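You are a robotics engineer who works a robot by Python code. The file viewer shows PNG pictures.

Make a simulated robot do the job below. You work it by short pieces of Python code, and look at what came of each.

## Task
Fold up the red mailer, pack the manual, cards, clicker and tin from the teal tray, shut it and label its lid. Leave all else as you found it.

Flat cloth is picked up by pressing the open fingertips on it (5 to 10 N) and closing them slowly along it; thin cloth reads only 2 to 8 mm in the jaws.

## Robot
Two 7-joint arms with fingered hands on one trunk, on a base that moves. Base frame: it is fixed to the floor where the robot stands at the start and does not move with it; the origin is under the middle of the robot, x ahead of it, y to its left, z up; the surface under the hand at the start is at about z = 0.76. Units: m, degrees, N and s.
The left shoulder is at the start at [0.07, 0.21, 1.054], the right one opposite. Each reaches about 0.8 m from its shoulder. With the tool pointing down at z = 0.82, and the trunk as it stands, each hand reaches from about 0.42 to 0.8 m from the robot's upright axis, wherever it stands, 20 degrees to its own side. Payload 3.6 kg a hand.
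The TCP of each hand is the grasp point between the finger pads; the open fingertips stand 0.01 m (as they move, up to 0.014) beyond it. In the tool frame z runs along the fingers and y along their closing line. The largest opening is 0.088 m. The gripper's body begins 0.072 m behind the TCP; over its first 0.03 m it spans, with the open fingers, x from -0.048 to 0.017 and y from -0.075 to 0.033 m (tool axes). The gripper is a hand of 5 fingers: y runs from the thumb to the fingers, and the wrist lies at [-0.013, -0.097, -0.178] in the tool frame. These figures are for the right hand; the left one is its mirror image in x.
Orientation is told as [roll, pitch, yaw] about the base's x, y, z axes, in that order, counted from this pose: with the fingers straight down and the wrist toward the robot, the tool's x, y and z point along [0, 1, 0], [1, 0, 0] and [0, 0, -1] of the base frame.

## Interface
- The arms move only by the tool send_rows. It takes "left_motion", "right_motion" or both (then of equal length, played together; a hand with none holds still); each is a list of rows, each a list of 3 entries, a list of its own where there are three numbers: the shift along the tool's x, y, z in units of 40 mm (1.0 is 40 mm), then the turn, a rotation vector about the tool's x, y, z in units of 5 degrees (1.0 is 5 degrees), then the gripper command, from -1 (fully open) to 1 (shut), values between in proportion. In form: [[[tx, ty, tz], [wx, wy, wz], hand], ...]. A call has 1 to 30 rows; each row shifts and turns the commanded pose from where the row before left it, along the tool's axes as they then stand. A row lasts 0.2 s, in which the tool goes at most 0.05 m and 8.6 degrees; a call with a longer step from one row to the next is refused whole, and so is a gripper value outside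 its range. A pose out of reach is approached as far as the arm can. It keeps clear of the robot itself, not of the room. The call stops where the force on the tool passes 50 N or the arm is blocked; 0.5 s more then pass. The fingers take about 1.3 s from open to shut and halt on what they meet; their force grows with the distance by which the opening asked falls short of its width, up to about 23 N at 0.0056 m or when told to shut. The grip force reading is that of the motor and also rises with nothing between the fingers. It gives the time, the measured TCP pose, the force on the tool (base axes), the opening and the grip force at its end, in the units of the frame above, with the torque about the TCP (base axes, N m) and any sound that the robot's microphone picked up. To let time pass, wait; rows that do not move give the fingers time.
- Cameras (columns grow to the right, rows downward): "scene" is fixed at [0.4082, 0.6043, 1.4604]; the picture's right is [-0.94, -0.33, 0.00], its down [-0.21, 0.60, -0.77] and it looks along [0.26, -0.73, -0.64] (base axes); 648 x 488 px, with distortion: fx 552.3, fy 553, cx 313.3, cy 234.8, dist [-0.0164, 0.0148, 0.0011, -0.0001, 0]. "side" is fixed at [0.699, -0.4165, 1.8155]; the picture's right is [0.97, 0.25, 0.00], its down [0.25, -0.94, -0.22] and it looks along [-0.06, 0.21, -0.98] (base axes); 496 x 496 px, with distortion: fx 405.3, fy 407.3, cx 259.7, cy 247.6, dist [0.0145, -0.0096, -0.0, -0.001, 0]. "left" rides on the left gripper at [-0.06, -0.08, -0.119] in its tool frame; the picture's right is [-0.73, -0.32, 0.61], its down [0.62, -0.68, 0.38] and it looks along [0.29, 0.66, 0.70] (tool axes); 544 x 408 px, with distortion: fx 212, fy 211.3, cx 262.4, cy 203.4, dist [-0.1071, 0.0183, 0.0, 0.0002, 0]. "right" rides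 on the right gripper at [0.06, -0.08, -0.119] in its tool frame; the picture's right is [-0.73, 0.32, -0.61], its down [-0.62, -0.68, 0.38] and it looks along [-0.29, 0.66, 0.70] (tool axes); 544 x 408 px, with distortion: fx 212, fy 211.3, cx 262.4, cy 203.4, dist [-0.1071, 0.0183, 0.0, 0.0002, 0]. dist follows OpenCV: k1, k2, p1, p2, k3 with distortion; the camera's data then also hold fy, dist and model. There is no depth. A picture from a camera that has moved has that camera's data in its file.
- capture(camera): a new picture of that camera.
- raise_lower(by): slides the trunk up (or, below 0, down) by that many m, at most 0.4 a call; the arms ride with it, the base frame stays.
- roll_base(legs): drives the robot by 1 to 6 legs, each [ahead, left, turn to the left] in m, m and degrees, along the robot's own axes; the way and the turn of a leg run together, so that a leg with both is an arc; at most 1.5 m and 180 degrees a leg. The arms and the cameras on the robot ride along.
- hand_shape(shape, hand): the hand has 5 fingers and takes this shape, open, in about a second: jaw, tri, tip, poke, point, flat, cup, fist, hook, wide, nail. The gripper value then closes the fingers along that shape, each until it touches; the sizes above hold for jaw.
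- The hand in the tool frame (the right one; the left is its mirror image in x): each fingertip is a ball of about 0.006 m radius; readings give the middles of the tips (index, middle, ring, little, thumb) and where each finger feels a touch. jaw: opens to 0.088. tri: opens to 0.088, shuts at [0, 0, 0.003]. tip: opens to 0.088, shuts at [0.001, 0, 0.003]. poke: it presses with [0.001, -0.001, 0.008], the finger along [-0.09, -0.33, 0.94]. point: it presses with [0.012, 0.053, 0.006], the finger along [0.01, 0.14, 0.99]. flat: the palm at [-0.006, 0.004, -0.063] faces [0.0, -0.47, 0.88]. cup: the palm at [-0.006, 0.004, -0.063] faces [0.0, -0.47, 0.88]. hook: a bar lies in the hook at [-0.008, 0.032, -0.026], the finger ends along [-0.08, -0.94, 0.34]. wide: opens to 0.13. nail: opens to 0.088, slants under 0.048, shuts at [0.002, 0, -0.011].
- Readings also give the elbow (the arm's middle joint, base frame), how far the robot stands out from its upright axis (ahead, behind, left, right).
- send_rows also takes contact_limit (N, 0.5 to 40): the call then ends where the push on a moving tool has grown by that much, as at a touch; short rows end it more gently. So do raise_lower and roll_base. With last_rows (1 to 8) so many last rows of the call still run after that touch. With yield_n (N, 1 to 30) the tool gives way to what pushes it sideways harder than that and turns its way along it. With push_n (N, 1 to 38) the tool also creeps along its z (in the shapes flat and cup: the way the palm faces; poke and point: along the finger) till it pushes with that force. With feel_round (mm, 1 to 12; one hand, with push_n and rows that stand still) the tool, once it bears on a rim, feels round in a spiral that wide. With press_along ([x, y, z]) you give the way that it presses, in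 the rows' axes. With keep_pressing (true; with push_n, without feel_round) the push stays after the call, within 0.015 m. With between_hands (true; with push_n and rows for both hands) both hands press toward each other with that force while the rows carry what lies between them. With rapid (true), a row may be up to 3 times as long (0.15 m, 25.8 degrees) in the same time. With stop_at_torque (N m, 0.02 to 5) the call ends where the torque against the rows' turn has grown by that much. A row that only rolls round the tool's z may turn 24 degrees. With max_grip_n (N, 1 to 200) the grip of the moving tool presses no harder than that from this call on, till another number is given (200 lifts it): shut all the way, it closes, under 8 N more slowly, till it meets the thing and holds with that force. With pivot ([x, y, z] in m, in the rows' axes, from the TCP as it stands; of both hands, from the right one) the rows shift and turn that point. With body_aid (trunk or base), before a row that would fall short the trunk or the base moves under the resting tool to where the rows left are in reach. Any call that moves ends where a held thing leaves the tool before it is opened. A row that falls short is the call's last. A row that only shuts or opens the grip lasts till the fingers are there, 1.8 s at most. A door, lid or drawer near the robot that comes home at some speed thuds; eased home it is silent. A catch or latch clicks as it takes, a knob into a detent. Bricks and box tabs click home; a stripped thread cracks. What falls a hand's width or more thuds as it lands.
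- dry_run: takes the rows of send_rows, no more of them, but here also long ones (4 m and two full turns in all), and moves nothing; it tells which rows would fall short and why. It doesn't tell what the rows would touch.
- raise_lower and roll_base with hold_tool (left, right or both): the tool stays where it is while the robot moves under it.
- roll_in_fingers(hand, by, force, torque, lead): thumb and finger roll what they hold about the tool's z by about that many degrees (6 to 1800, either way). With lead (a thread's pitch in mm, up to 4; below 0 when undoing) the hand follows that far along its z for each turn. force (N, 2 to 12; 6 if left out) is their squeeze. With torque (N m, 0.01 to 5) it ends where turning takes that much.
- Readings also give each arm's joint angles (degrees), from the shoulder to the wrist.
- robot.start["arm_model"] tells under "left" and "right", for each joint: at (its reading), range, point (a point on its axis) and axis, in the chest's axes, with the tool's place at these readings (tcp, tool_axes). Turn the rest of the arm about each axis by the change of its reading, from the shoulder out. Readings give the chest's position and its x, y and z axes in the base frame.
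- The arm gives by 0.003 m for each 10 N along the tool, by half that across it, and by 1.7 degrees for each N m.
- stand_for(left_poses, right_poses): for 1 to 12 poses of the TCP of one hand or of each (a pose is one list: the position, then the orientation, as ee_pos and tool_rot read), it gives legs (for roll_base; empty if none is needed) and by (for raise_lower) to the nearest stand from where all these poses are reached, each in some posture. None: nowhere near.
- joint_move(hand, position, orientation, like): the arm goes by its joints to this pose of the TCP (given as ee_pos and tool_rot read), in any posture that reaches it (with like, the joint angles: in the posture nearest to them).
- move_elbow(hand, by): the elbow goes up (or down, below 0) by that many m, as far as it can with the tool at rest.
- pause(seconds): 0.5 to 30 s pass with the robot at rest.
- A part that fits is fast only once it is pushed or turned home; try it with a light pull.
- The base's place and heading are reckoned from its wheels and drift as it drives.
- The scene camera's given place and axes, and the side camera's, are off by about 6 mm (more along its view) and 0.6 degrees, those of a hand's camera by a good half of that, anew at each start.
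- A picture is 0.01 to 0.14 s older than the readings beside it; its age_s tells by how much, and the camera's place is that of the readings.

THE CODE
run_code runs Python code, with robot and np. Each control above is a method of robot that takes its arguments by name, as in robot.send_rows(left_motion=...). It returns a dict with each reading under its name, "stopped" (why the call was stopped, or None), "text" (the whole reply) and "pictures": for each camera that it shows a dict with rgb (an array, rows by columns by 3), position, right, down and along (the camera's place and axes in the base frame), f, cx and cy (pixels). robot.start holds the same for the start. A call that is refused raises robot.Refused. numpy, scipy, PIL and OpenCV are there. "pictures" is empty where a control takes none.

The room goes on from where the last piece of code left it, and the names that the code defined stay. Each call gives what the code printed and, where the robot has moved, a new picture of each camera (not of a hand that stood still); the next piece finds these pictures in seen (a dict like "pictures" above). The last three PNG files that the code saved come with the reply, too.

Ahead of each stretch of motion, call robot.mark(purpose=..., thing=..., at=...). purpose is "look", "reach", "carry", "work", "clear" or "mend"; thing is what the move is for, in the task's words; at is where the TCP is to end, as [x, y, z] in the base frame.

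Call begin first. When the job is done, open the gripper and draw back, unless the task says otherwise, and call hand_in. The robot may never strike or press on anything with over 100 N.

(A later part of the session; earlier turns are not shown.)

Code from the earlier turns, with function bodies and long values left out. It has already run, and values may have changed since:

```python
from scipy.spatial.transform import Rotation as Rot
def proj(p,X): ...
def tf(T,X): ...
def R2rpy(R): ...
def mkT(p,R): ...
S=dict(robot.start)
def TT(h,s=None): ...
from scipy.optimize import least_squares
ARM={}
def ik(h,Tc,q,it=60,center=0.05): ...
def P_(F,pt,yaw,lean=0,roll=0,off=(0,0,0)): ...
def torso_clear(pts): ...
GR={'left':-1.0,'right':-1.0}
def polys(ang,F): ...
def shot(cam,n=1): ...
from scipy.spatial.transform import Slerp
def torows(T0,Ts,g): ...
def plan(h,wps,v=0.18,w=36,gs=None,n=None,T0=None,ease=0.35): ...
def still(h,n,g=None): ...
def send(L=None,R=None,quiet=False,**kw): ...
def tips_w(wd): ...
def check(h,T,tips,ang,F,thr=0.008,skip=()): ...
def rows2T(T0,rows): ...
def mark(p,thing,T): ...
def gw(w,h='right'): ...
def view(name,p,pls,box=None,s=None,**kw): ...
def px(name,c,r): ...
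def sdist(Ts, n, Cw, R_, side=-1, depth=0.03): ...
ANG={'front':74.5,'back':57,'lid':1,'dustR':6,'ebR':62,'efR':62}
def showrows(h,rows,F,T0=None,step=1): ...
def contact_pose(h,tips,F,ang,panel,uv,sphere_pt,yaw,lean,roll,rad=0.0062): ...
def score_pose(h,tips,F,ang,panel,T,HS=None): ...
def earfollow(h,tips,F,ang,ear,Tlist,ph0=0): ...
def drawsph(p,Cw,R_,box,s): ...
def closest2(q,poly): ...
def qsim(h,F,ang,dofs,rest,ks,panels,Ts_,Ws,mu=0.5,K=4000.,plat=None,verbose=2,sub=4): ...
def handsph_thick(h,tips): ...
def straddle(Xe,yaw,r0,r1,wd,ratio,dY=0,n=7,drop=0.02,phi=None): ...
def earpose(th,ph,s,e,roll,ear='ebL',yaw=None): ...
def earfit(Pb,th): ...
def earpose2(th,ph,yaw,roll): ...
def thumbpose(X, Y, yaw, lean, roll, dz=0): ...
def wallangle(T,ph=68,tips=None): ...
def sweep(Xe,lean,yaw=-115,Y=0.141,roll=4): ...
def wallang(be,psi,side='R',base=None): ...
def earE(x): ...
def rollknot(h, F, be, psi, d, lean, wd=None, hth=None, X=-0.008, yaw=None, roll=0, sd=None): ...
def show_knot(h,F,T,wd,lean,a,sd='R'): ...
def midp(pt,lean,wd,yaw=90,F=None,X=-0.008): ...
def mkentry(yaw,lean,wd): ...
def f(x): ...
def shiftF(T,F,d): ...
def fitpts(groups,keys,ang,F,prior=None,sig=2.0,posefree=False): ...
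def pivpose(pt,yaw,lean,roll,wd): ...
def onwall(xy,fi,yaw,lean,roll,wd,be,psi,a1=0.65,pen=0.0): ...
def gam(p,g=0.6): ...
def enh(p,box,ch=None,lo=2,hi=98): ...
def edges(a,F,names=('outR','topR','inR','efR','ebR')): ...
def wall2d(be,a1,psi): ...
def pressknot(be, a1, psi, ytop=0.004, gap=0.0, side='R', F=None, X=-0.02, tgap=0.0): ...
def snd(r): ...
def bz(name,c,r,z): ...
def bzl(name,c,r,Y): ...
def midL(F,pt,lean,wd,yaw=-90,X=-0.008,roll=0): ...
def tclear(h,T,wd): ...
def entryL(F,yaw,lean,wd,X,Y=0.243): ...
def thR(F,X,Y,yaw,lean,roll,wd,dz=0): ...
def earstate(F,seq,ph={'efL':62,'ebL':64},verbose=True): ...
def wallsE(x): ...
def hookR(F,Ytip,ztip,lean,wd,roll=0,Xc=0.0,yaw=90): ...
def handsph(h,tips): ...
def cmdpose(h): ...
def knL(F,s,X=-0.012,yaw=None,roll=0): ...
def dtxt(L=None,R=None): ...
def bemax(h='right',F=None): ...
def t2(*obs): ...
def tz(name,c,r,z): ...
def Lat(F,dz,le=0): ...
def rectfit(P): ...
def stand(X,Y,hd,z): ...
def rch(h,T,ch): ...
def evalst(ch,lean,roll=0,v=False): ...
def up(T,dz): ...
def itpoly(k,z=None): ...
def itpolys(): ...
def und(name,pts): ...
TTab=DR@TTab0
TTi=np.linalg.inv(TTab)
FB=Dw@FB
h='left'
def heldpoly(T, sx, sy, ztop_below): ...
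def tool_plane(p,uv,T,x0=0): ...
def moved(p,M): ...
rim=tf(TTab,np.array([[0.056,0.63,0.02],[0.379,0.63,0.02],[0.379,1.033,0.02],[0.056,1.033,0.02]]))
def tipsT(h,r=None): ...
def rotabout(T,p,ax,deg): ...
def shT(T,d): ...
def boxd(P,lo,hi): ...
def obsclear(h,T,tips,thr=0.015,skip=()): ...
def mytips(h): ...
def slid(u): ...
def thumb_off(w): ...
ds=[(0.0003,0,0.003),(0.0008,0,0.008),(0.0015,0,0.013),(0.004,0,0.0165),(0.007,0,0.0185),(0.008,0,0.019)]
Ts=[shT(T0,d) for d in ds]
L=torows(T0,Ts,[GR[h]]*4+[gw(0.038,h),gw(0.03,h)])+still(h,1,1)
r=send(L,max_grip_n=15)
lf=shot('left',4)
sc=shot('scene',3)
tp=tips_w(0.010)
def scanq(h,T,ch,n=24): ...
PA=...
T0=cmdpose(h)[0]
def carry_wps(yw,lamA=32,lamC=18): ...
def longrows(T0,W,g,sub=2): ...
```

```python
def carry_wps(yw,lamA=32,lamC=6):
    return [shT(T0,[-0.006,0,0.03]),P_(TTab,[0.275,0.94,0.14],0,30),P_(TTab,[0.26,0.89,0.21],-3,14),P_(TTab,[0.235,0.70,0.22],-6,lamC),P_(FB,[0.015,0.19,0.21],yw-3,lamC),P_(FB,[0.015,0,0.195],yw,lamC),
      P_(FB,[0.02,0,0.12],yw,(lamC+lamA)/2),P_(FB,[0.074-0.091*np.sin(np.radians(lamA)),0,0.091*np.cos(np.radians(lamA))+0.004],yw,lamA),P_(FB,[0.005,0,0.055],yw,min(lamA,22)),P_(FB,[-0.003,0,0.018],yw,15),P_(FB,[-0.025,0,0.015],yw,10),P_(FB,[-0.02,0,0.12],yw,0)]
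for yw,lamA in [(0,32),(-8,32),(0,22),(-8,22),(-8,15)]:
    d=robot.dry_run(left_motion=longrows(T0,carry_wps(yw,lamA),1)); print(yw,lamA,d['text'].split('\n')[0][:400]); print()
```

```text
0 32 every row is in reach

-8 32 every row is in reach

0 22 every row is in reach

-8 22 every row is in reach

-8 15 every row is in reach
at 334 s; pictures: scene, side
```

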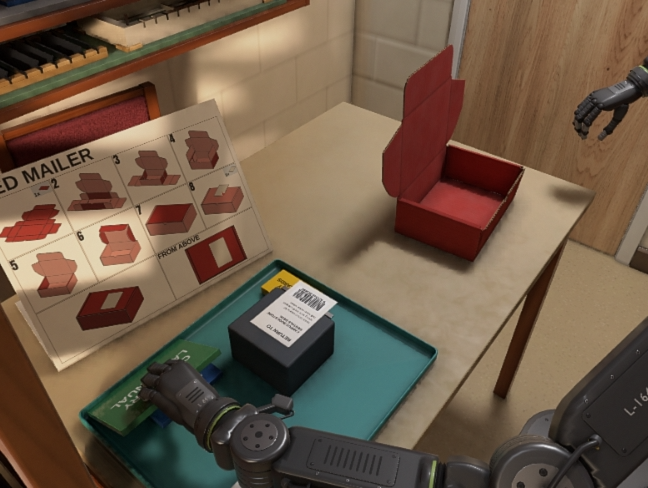

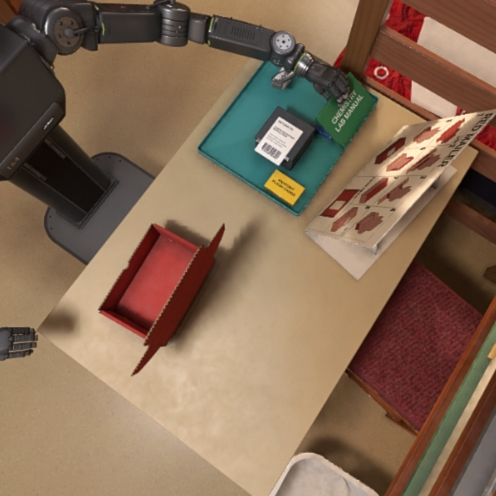

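```python
W=[shT(T0,[-0.002,0,0.012]),shT(T0,[-0.004,0,0.032]),P_(TTab,[0.285,0.941,0.125],0,35)]
L=plan(h,W,v=[0.05,0.07,0.10],w=20,T0=T0); print(len(L),dtxt(L))
mark('carry','manual',P_(FB,[0.024,0,0.081],0,32))
r=send(L,max_grip_n=200); snd(r); tipsT(h,r); print(S['left_fingertips'],r.get('left_touch'))
def manbox(T,z0=-0.020,x0=-0.080,y0=0.002,tilt=0):
    P=np.array([[x,y,z] for y in(-0.0045,0.0045) for x,z in[(x0,z0),(x0+0.1664,z0),(x0+0.1664,z0+0.111),(x0,z0+0.111)]])
    P=P@Rot.from_euler('x',tilt,degrees=True).as_matrix().T+[0,y0,0]; P=tf(T,P); return [P[:4],P[4:]]
lf=shot('left',3); view('a',gam(lf,0.6),manbox(TT(h)),box=(130,100,430,360),s=3.6)
sc=shot('scene',3); view('b',gam(sc,0.7),manbox(TT(h)),box=(50,280,290,488),s=4.5)
```

```text
7 every row is in reach
t 335.6 stopped None
   left_ee_pos: [0.7353, 0.2393, 0.8855]
   left_tool_rot: [-0.1, -34.7, -20.4]
   left_force: [0.4, 0.1, -0.5]
   left_torque: [0.05, 0.04, 0.02]
   left_width: 0.009
   left_grasp_force: 23.3
   left_touch: [[-0.0016, 0.011, 0.0024], [0.0084, 0.0077, 0.0025], [0.021, 0.0023, -0.0028], -, [-0.0018, 0.0007, 0.0005]]
   left_joint angles: [23.5, 78.2, -31.0, 74.6, 127.8, -12.7, -48.8]
   right_force: [0.4, -0.2, -0.8]
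   left joints allow a turn about the tool's z of: [60.0, 0.0]
   stops so far: 1, the hardest at 53 N
SOUND: []
tips [[0.2985, 0.9398, 0.1289], [0.2954, 0.9498, 0.1279], [0.2901, 0.964, 0.1289], [0.2869, 0.976, 0.137], [0.2821, 0.9364, 0.1248]] TCP [0.2857 0.9409 0.125 ]
touch [[0.2961, 0.9393, 0.1293], [0.2935, 0.9493, 0.1273], [0.2861, 0.9619, 0.1286], None, [0.2865, 0.9391, 0.125]]
[[-0.001, 0.0128, 0.0041], [0.0089, 0.0096, 0.0031], [0.0231, 0.0058, -0.0008], [0.0351, 0.0077, -0.0093], [-0.0045, -0.003, -0.0018]] [[-0.0016, 0.011, 0.0024], [0.0084, 0.0077, 0.0025], [0.021, 0.0023, -0.0028], None, [-0.0018, 0.0007, 0.0005]]
at 336 s; pictures: scene, left, side, a.png, b.png
```

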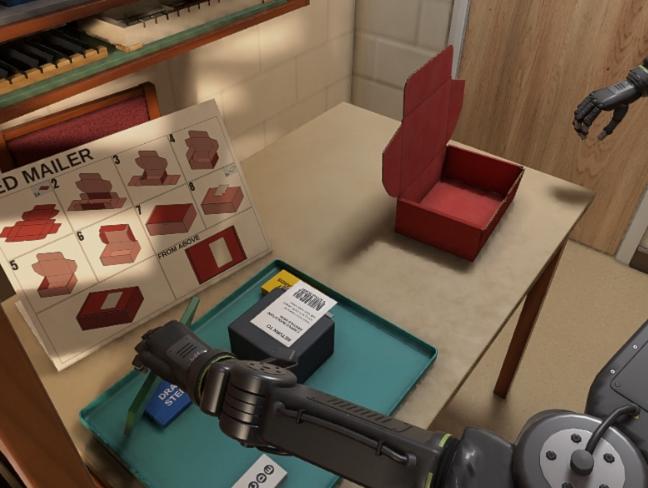

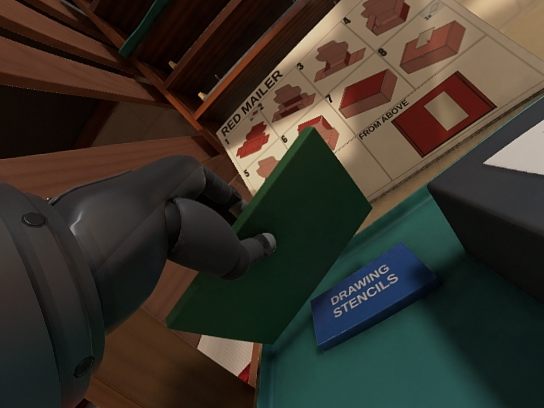

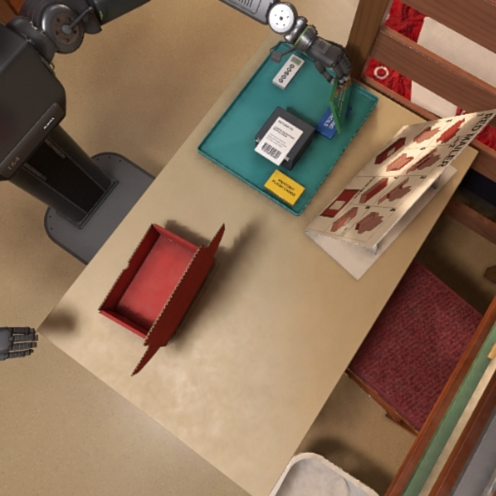

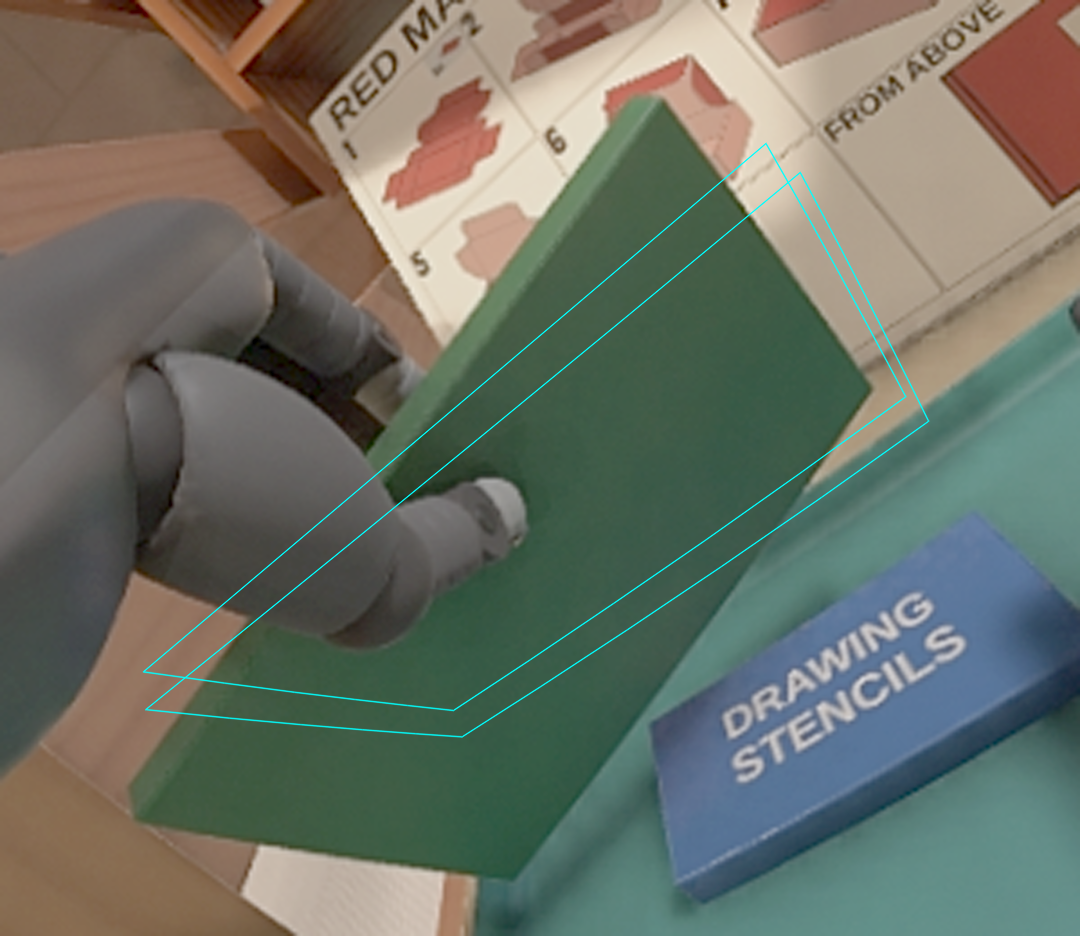

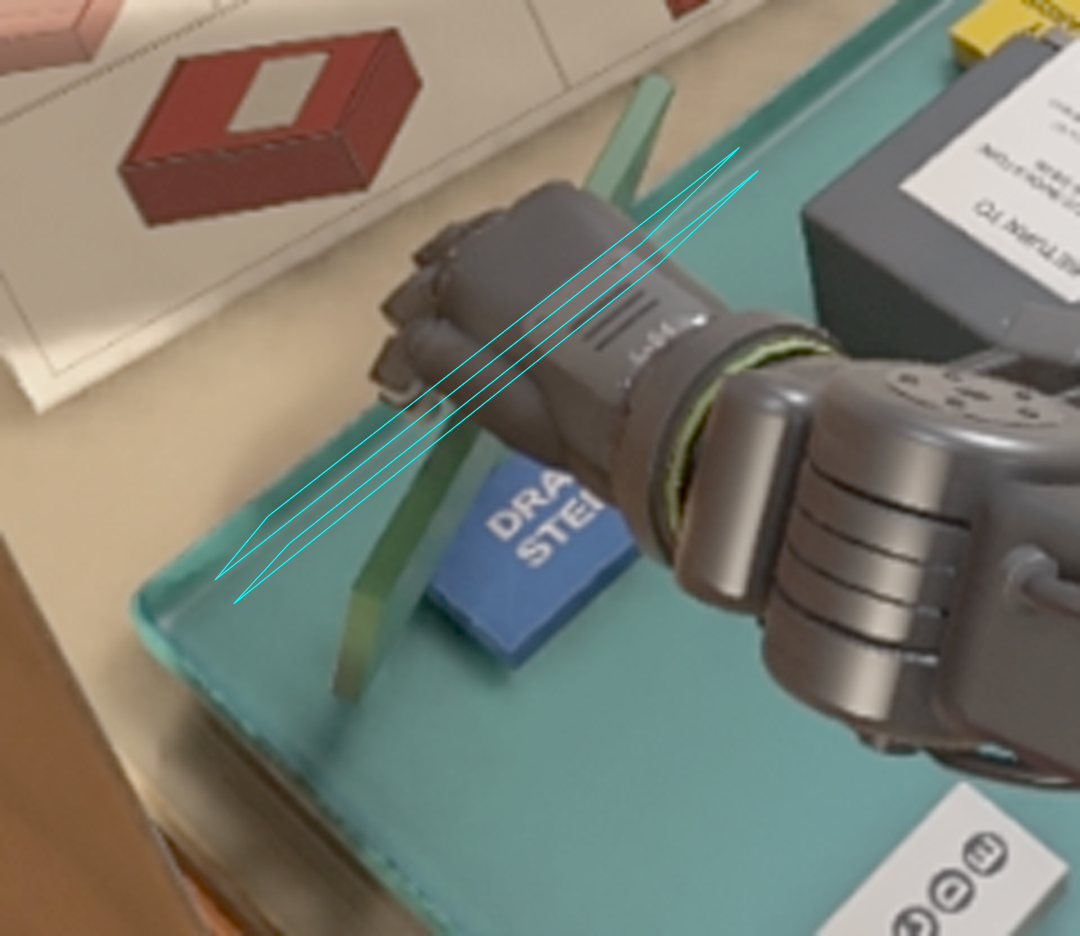

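```python
def mancorner(sx,sy,sz): return np.array([sx*0.0832,sy*0.0045,sz*0.0555])
def fitman(obs,T,x0=None):
    def M(x): return mkT(x[:3],Rot.from_rotvec(x[3:]).as_matrix())
    def res(x):
        return np.concatenate([proj(px(v,c,r_)[0],tf(T@M(x),mancorner(*s)))-px(v,c,r_)[1] for v,c,r_,s in obs])
    so=least_squares(res,np.array([0,0,0.035,0,0,0]) if x0 is None else x0); print('res',so.fun.round(1)); return M(so.x)
obs=[('a',662,100,(-1,-1,-1)),('a',872,387,(-1,-1,1)),('a',515,878,(1,-1,1)),('a',143,820,(1,-1,-1)),('a',630,102,(-1,1,-1)),('a',130,795,(1,1,-1)),
     ('b',675,85,(-1,-1,-1)),('b',645,76,(-1,1,-1)),('b',385,600,(1,-1,-1)),('b',353,592,(1,1,-1)),('b',358,703,(1,-1,1)),('b',333,693,(1,1,1))]
MH=fitman(obs,TT(h)); print(MH.round(3))
print('tips in manual frame',tf(np.linalg.inv(MH),np.array(S['left_fingertips'])).round(4))
print('manual in table',R2rpy((TTi@TT(h)@MH)[:3,:3]))
```

```text
res [ 0.3 -0.1  0.  -0.1 -0.2  0.9 -0.9  1.8  0.5 -1.1  1.  -1.3 -1.4  1.3 -0.8  0.4 -0.3  0.5 -0.2 -1.   0.2 -0.3 -0.5 -0.9]
[[ 0.924  0.383 -0.007  0.004]
 [-0.379  0.91  -0.166 -0.004]
 [-0.057  0.156  0.986  0.032]
 [ 0.     0.     0.     1.   ]]
tips in manual frame [[-0.0088  0.009  -0.0306]
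 [ 0.0016  0.0097 -0.0311]
 [ 0.0164  0.0111 -0.0344]
 [ 0.0272  0.0161 -0.0432]
 [-0.0057 -0.0077 -0.0337]]
manual in table [-10.6182 -22.9309  24.2892]
at 336 s; pictures: none, as the robot has not moved
```

```python
T0=cmdpose(h)[0]
def manpose(x,y,z,lam,yw=0):   # lower edge (middle) at x,y,z in the box frame
    return P_(FB,[x,y,z],yw,lam,0,off=[0,0,0.0555])@np.linalg.inv(MH)
def mancs(T): return tf(T@MH,np.array([mancorner(a,b,c) for a in(-1,1) for b in(-1,1) for c in(-1,1)]))
Tab=manpose(0.040,0,0.105,8)
print(R2rpy((np.linalg.inv(FB)@Tab)[:3,:3]),(np.linalg.inv(FB)@Tab)[:3,3])
W=[P_(TTab,[0.272,0.925,0.195],-4,25),P_(TTab,[0.255,0.84,0.222],-8,17),P_(TTab,[0.235,0.68,0.225],-14,12,4),manpose(0.022,0.20,0.12,2),Tab]
L=plan(h,W,v=[0.15,0.2,0.22,0.22,0.18],w=30,T0=T0); print(len(L),dtxt(L))
rest=torows(Tab,[manpose(0.06,0,0.05,18),manpose(0.072,0,0.003,30)],1)
print(dtxt(L+rest))
FBi=np.linalg.inv(FB)
for T in rows2T(T0,L):
    c=mancs(T); t=tf(TTi,c); b=tf(FBi,c); print('Y %.2f..%.2f zmin %.3f boxXmax %.3f'%(t[:,1].min(),t[:,1].max(),t[:,2].min(),b[:,0].max()),check(h,T,mytips(h),ANG,FB,0.02))
print(check(h,manpose(0.072,0,0.003,30),mytips(h),ANG,FB,0.03))
```

```text
[  3.5929 -16.9234 -23.3239] [ 0.0249 -0.0028  0.1917]
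21 every row is in reach
every row is in reach
Y 0.86..1.02 zmin 0.041 boxXmax 0.212 {}
Y 0.86..1.02 zmin 0.068 boxXmax 0.203 {}
Y 0.85..1.01 zmin 0.094 boxXmax 0.189 {}
Y 0.83..1.00 zmin 0.111 boxXmax 0.172 {}
Y 0.79..0.96 zmin 0.125 boxXmax 0.154 {}
Y 0.75..0.91 zmin 0.131 boxXmax 0.137 {}
Y 0.71..0.87 zmin 0.134 boxXmax 0.124 {}
Y 0.66..0.83 zmin 0.136 boxXmax 0.112 {}
Y 0.62..0.79 zmin 0.135 boxXmax 0.099 {}
Y 0.58..0.75 zmin 0.134 boxXmax 0.085 {}
Y 0.53..0.70 zmin 0.132 boxXmax 0.070 {}
Y 0.49..0.66 zmin 0.129 boxXmax 0.053 {}
Y 0.45..0.61 zmin 0.126 boxXmax 0.038 {}
Y 0.41..0.57 zmin 0.123 boxXmax 0.028 {}
Y 0.37..0.53 zmin 0.120 boxXmax 0.026 {}
Y 0.33..0.50 zmin 0.117 boxXmax 0.027 {}
Y 0.30..0.46 zmin 0.115 boxXmax 0.028 {}
Y 0.26..0.43 zmin 0.112 boxXmax 0.031 {}
Y 0.23..0.39 zmin 0.109 boxXmax 0.036 {}
Y 0.20..0.37 zmin 0.107 boxXmax 0.042 {}
Y 0.19..0.36 zmin 0.106 boxXmax 0.044 {}
{'front': ('ring0', 28)}
at 336 s; pictures: scene, side
```

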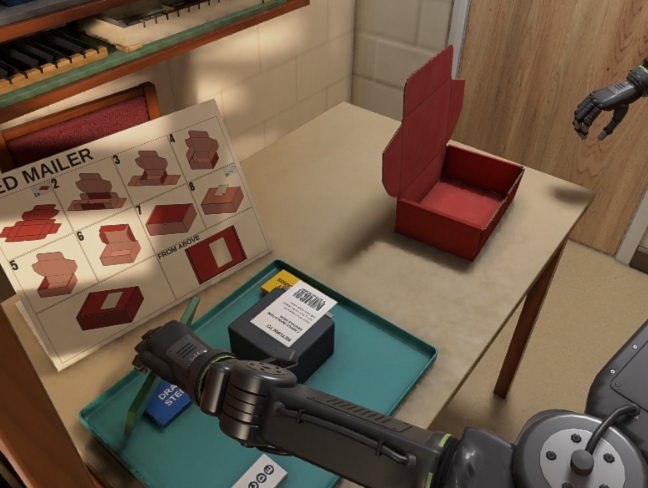

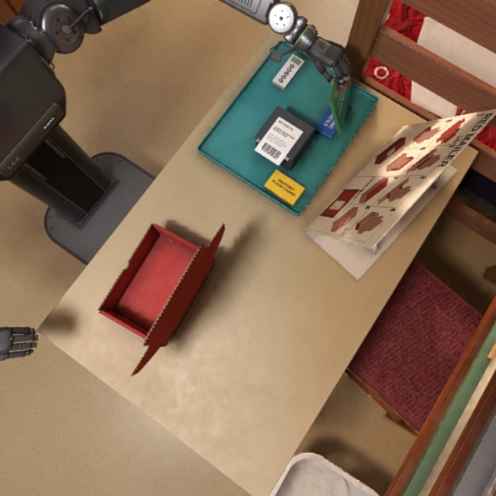

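```python
mark('carry','manual',manpose(0.072,0,0.003,30))
r=send(L); snd(r); print(S['left_fingertips'])
def manpolys(T):
    c=mancs(T); return [c[[0,1,5,4]],c[[2,3,7,6]]]
C={k:shot(k,2) for k in('side','scene','left','right')}
view('a',gam(C['left'],0.7),manpolys(TT(h))+list(polys(ANG,FB).values()),box=(100,0,544,408),s=2.4)
view('b',gam(C['right'],0.7),manpolys(TT(h))+list(polys(ANG,FB).values()))
```

```text
t 341.1 stopped None
   left_ee_pos: [0.4491, -0.3701, 0.9517]
   left_tool_rot: [3.8, -17.1, -37.5]
   left_force: [0.3, 1.0, -2.3]
   left_torque: [0.01, 0.01, 0.04]
   left_width: 0.0105
   left_grasp_force: 22.9
   left_touch: [[-0.0029, 0.0081, 0.0035], [0.0095, 0.0061, 0.0015], [0.0231, 0.0036, 0.0005], -, [0.0016, -0.0018, 0.0001]]
   left_joint angles: [108.4, 7.7, -107.4, 104.7, 46.8, -69.9, 94.3]
   right_force: [0.4, -0.7, -0.4]
   left joints allow a turn about the tool's z of: [50.0, -60.0]
   stops so far: 1, the hardest at 53 N
SOUND: []
[[-0.0016, 0.0111, 0.0025], [0.01, 0.0102, 0.0023], [0.0231, 0.009, 0.0013], [0.0356, 0.0085, -0.0097], [0.0001, -0.0058, 0.0001]]
at 341 s; pictures: scene, left, side, a.png, b.png
```

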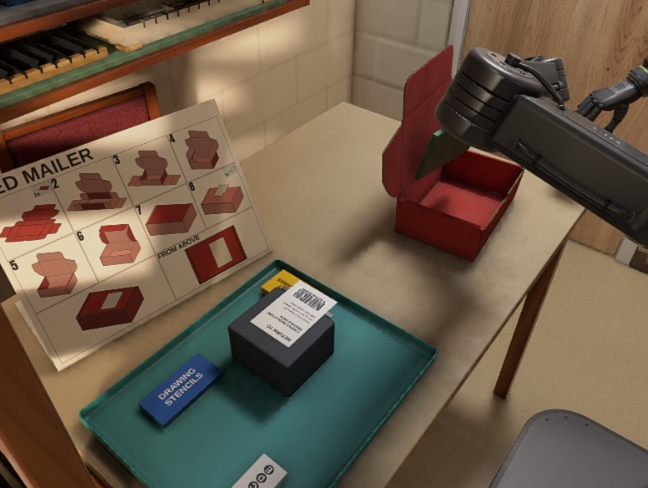

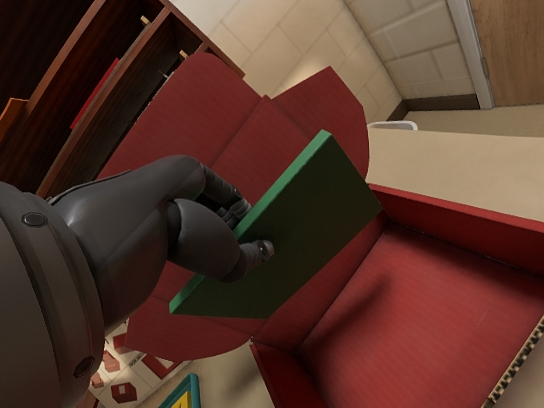

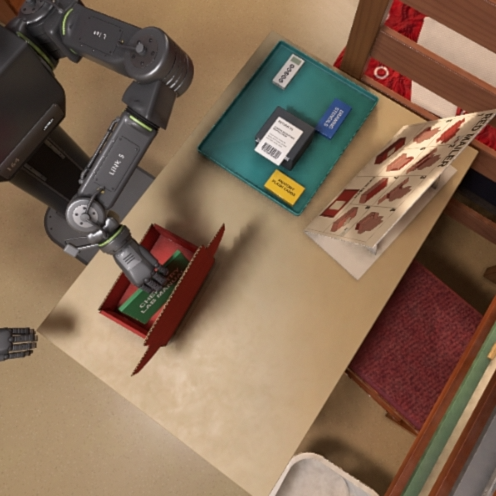

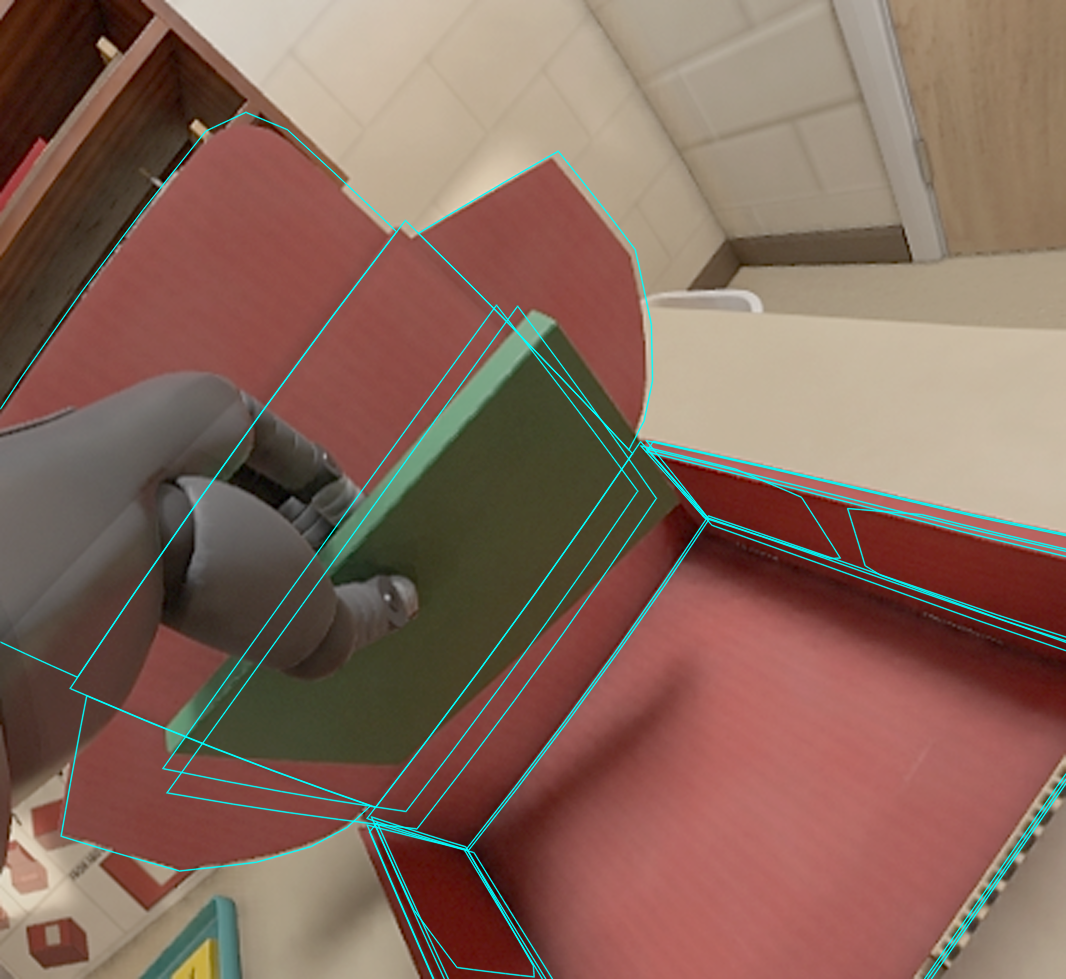

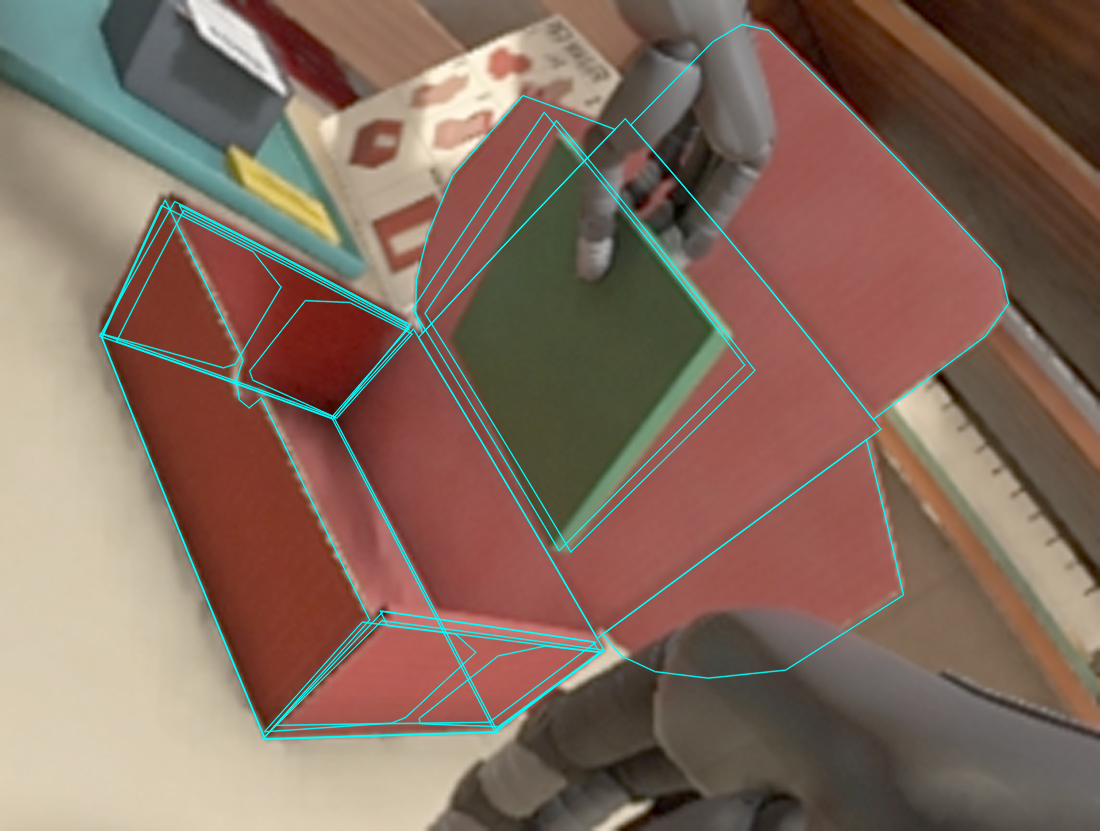

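```python
obs=[('a',556,320,(-1,-1,-1)),('a',681,505,(-1,-1,1)),('a',404,764,(1,-1,1)),('a',172,752,(1,-1,-1)),('a',533,309,(-1,1,-1)),('a',166,730,(1,1,-1)),
     ('b',720,329,(-1,-1,-1)),('b',733,334,(-1,1,-1)),('b',553,546,(-1,-1,1)),('b',564,552,(-1,1,1)),('b',452,343,(1,-1,1)),('b',556,135,(1,-1,-1))]
MH=fitman(obs,TT(h)); print(MH.round(3))
print('tips in manual frame',tf(np.linalg.inv(MH),np.array(S['left_fingertips'])).round(4))
print('manual in box',R2rpy((FBi@TT(h)@MH)[:3,:3]), tf(FBi,mancs(TT(h))).round(3))
T0=cmdpose(h)[0]
TA=manpose(0.068,0,0.0035,32)
W=[manpose(0.052,0,0.06,16),manpose(0.064,0,0.02,28),TA]
L=plan(h,W,v=[0.10,0.09,0.05],w=25,T0=T0); print(len(L),dtxt(L))
for T in rows2T(T0,L):
    b=tf(FBi,mancs(T)); print('Y %.3f..%.3f zmin %.3f boxXmax %.3f'%(b[:,1].min(),b[:,1].max(),b[:,2].min(),b[:,0].max()),check(h,T,mytips(h),ANG,FB,0.025))
print(R2rpy((FBi@TA)[:3,:3]),(FBi@TA)[:3,3])
```

```text
res [-0.1  0.3  0.7 -2.5 -1.5  1.  -0.2  0.5 -0.1  0.2  1.2 -0.8 -1.3 -0.2 -0.5  0.6 -0.7 -0.3  0.5 -0.9 -0.4 -1.5  0.8  0.5]
[[ 0.987  0.151 -0.048  0.004]
 [-0.154  0.987 -0.054 -0.001]
 [ 0.039  0.061  0.997  0.033]
 [ 0.     0.     0.     1.   ]]
tips in manual frame [[-0.0081  0.0091 -0.0306]
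 [ 0.0035  0.01   -0.0313]
 [ 0.0166  0.0107 -0.0328]
 [ 0.0285  0.0114 -0.0444]
 [-0.0039 -0.0074 -0.0321]]
manual in box [ -1.1844 -13.9903 -13.8674] [[-0.001 -0.078  0.212]
 [ 0.025 -0.087  0.105]
 [ 0.008 -0.08   0.215]
 [ 0.033 -0.089  0.107]
 [ 0.04   0.083  0.209]
 [ 0.065  0.075  0.101]
 [ 0.048  0.081  0.211]
 [ 0.074  0.072  0.104]]
10 every row is in reach
Y -0.088..0.084 zmin 0.098 boxXmax 0.073 {}
Y -0.087..0.084 zmin 0.088 boxXmax 0.069 {}
Y -0.086..0.084 zmin 0.074 boxXmax 0.063 {}
Y -0.083..0.083 zmin 0.060 boxXmax 0.057 {}
Y -0.083..0.083 zmin 0.044 boxXmax 0.061 {}
Y -0.083..0.083 zmin 0.029 boxXmax 0.064 {}
Y -0.083..0.083 zmin 0.017 boxXmax 0.068 {}
Y -0.083..0.083 zmin 0.008 boxXmax 0.070 {}
Y -0.083..0.083 zmin 0.002 boxXmax 0.071 {}
Y -0.083..0.083 zmin 0.001 boxXmax 0.072 {}
[  8.4479 -34.6577 -10.7684] [ 0.0199 -0.0049  0.0772]
at 341 s; pictures: scene, side
```

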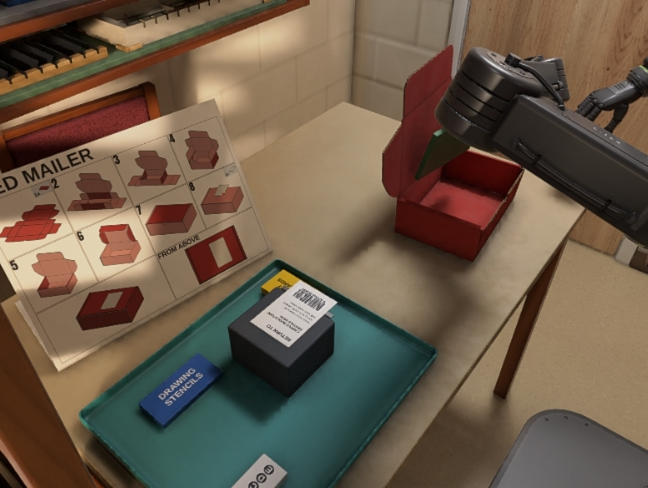

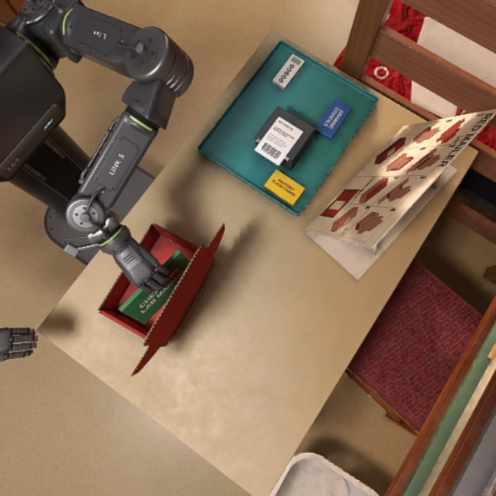

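```python
mark('carry','manual',TA)
r=send(L); snd(r); print(S['left_fingertips'])
C={k:shot(k,2) for k in('side','scene','left','right')}
view('a',gam(C['left'],0.7),manpolys(TT(h))+[polys(ANG,FB)[k] for k in('base','back')],box=(100,0,544,408),s=2.4)
view('b',gam(C['side'],0.7),manpolys(TT(h))+[polys(ANG,FB)[k] for k in('base','back')],box=(85,210,235,385),s=5.5)
```

```text
t 343.6 stopped None
   left_ee_pos: [0.4425, -0.369, 0.841]
   left_tool_rot: [8.5, -34.4, -25.5]
   left_force: [-0.8, -0.3, 1.3]
   left_torque: [0.01, -0.07, -0.05]
   left_width: 0.0089
   left_grasp_force: 23.2
   left_touch: [[-0.0029, 0.007, 0.0021], [0.0088, 0.0058, 0.0013], [0.0227, 0.0034, 0.0006], -, [0.0009, -0.0032, 0.0009]]
   left_joint angles: [110.3, -21.9, -138.3, 97.9, 41.2, -81.2, 138.5]
   right_force: [-0.2, 0.6, 0.5]
   left joints allow a turn about the tool's z of: [90.0, 0.0]
   stops so far: 1, the hardest at 53 N
SOUND: []
[[-0.0024, 0.0094, 0.003], [0.0102, 0.0097, 0.002], [0.0238, 0.0067, 0.0007], [0.035, 0.0072, -0.0105], [0.0, -0.0069, 0.001]]
at 344 s; pictures: scene, left, side, a.png, b.png
```

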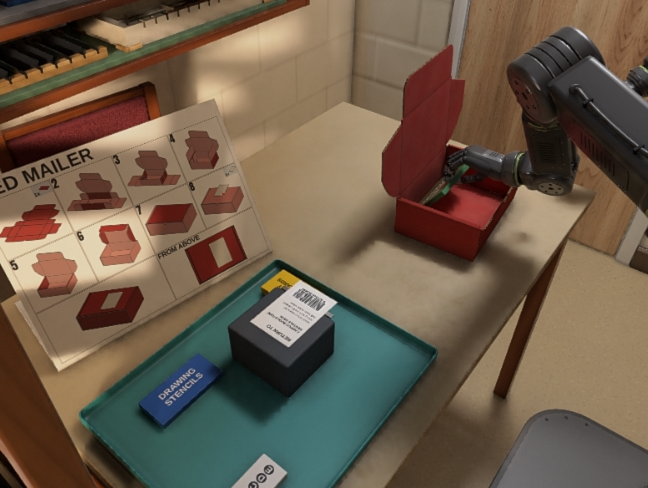

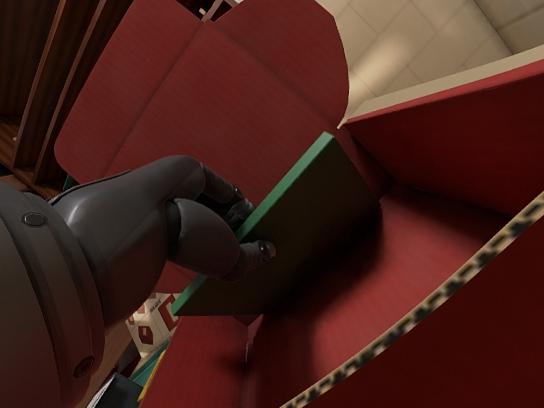

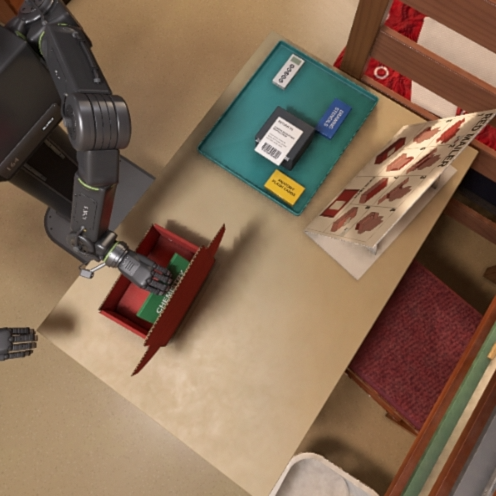

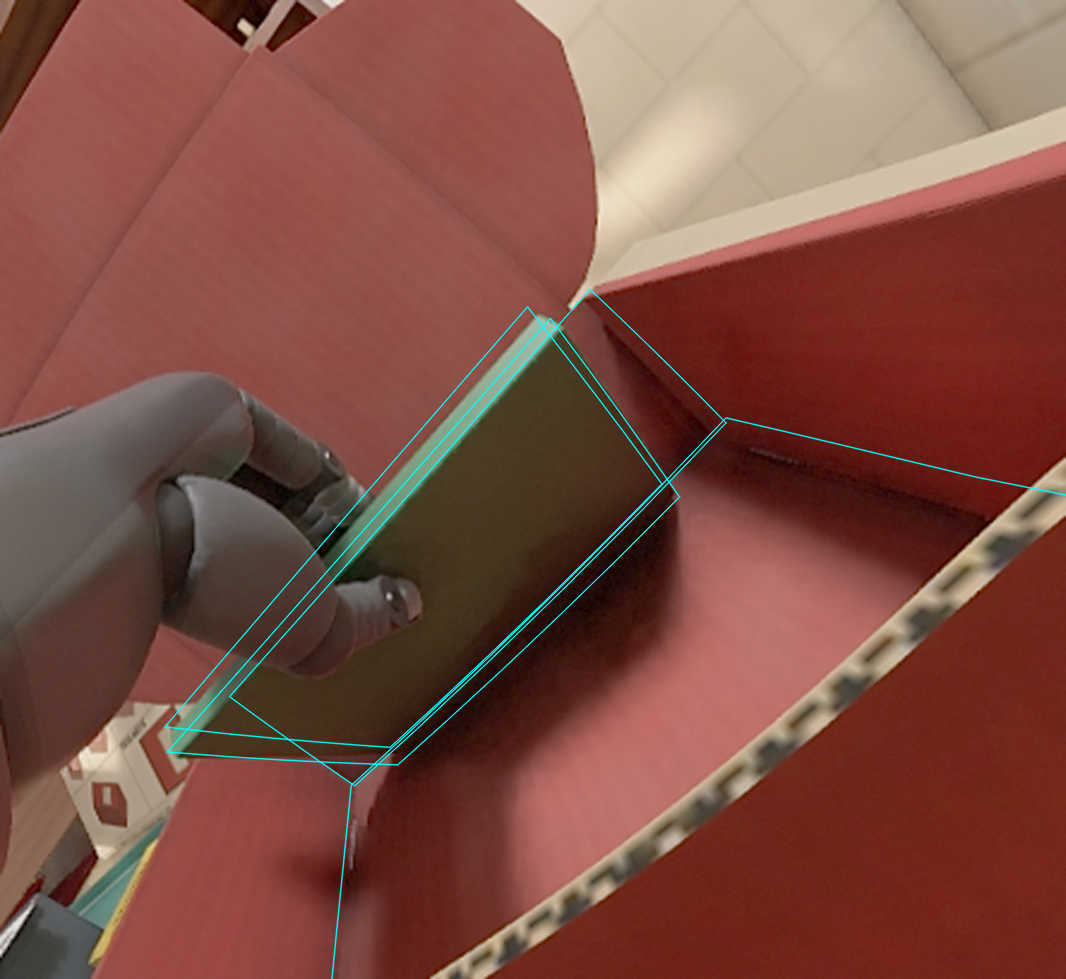

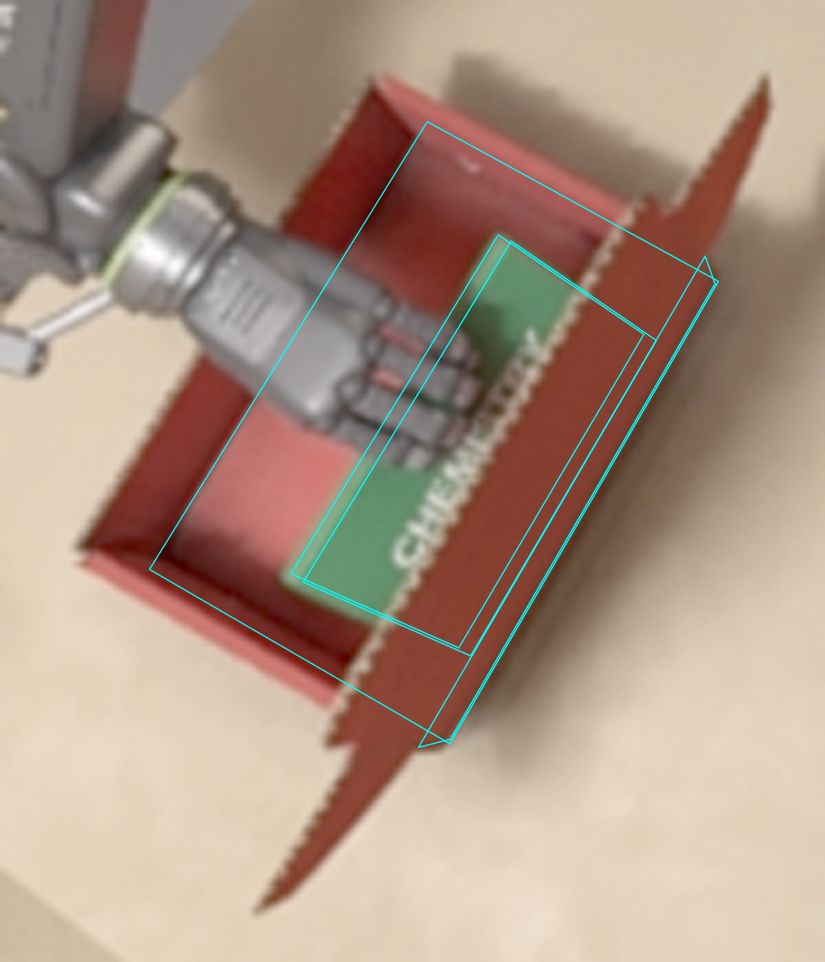

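```python
T0=cmdpose(h)[0]
print(tf(FBi@TT(h),np.array(S['left_fingertips'][4])).round(4))
spec=[(0.004,0.064,32,7,0.024),(-0.008,0.053,28,5,0.034),(-0.020,0.039,23,3,0.044),(-0.029,0.021,17,1,0.054),(-0.034,0.0115,14,0,0.06),(-0.046,0.0105,11,0,0.062)]
W=[P_(FB,[x,-0.005,z],-10,ln,ro,off=thumb_off(w)) for x,z,ln,ro,w in spec]
gsv=GR[h]; GR[h]=gw(0.010,h)
L=plan(h,W,v=0.035,w=12,gs=[gw(s[4],h) for s in spec],T0=T0); GR[h]=gsv
print(len(L),dtxt(L))
for T,row in zip(rows2T(T0,L),L):
    w=(1-row[2])/2*0.13; print(round(w,3),tf(FBi@T,thumb_off(w)).round(3),check(h,T,tips_w(w),ANG,FB,0.015,('base',)))
```

```text
[ 0.0146 -0.0041  0.0738]
13 every row is in reach
0.013 [ 0.01  -0.004  0.068] {}
0.024 [ 0.004 -0.005  0.064] {}
0.029 [-0.002 -0.005  0.059] {}
0.034 [-0.009 -0.005  0.052] {}
0.039 [-0.014 -0.005  0.046] {}
0.043 [-0.019 -0.005  0.04 ] {}
0.047 [-0.023 -0.005  0.034] {}
0.05 [-0.026 -0.005  0.027] {}
0.054 [-0.029 -0.005  0.021] {}
0.058 [-0.032 -0.005  0.014] {'front': ('ring0', 13), 'table': ('thumb', 10)}
0.061 [-0.036 -0.005  0.011] {'front': ('ring0', 12), 'table': ('thumb', 7)}
0.062 [-0.043 -0.005  0.01 ] {'front': ('ring0', 13), 'table': ('thumb', 6)}
0.062 [-0.046 -0.005  0.01 ] {'front': ('ring0', 14), 'table': ('thumb', 6)}
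at 344 s; pictures: scene, side
```

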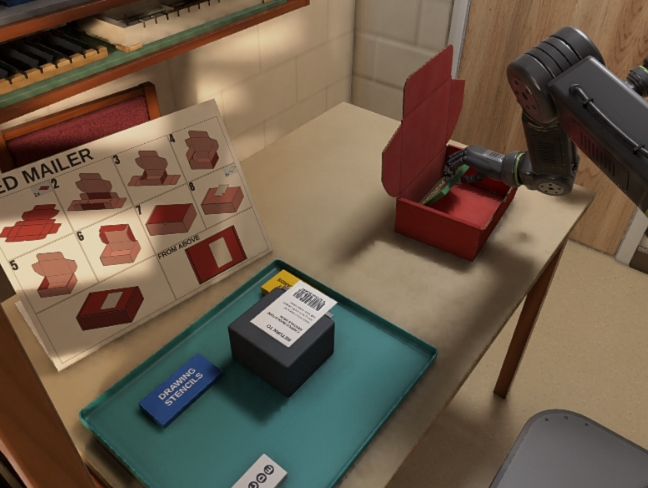

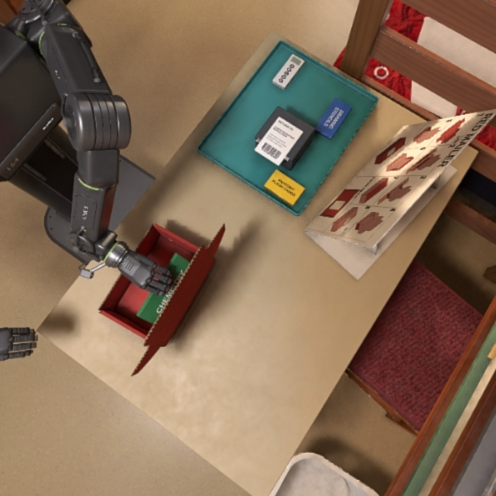

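```python
L2=still(h,1,gw(0.015,h))+L; L2[1][2]=gw(0.018,h)
mark('carry','manual',W[-1])
r=send(L2); snd(r); print(S['left_fingertips'])
C={k:shot(k,2) for k in('side','scene','left','right')}
view('a',gam(C['left'],0.6),[polys(ANG,FB)[k] for k in('base','back')],box=(100,0,544,408),s=2.4)
view('b',gam(C['side'],0.7),[polys(ANG,FB)[k] for k in('base','back')],box=(85,210,235,385),s=5.5)
```

```text
t 347.5 stopped None
   left_ee_pos: [0.4124, -0.3678, 0.7814]
   left_tool_rot: [-0.1, -10.9, -24.2]
   left_force: [-0.4, -0.5, 0.4]
   left_torque: [0.0, -0.02, 0.02]
   left_width: 0.0604
   left_grasp_force: 0.1
   left_joint angles: [90.4, -3.5, -119.2, 95.8, 37.2, -74.8, 116.0]
   right_force: [0.0, -0.9, 0.9]
   left joints allow a turn about the tool's z of: [160.0, -40.0]
   stops so far: 1, the hardest at 53 N
SOUND: []
[[-0.0046, 0.0359, 0.0036], [0.0103, 0.0371, 0.0031], [0.023, 0.0361, -0.0006], [0.0359, 0.0385, -0.0109], [-0.0001, -0.0376, 0.0016]]
at 347 s; pictures: scene, left, side, a.png, b.png
```

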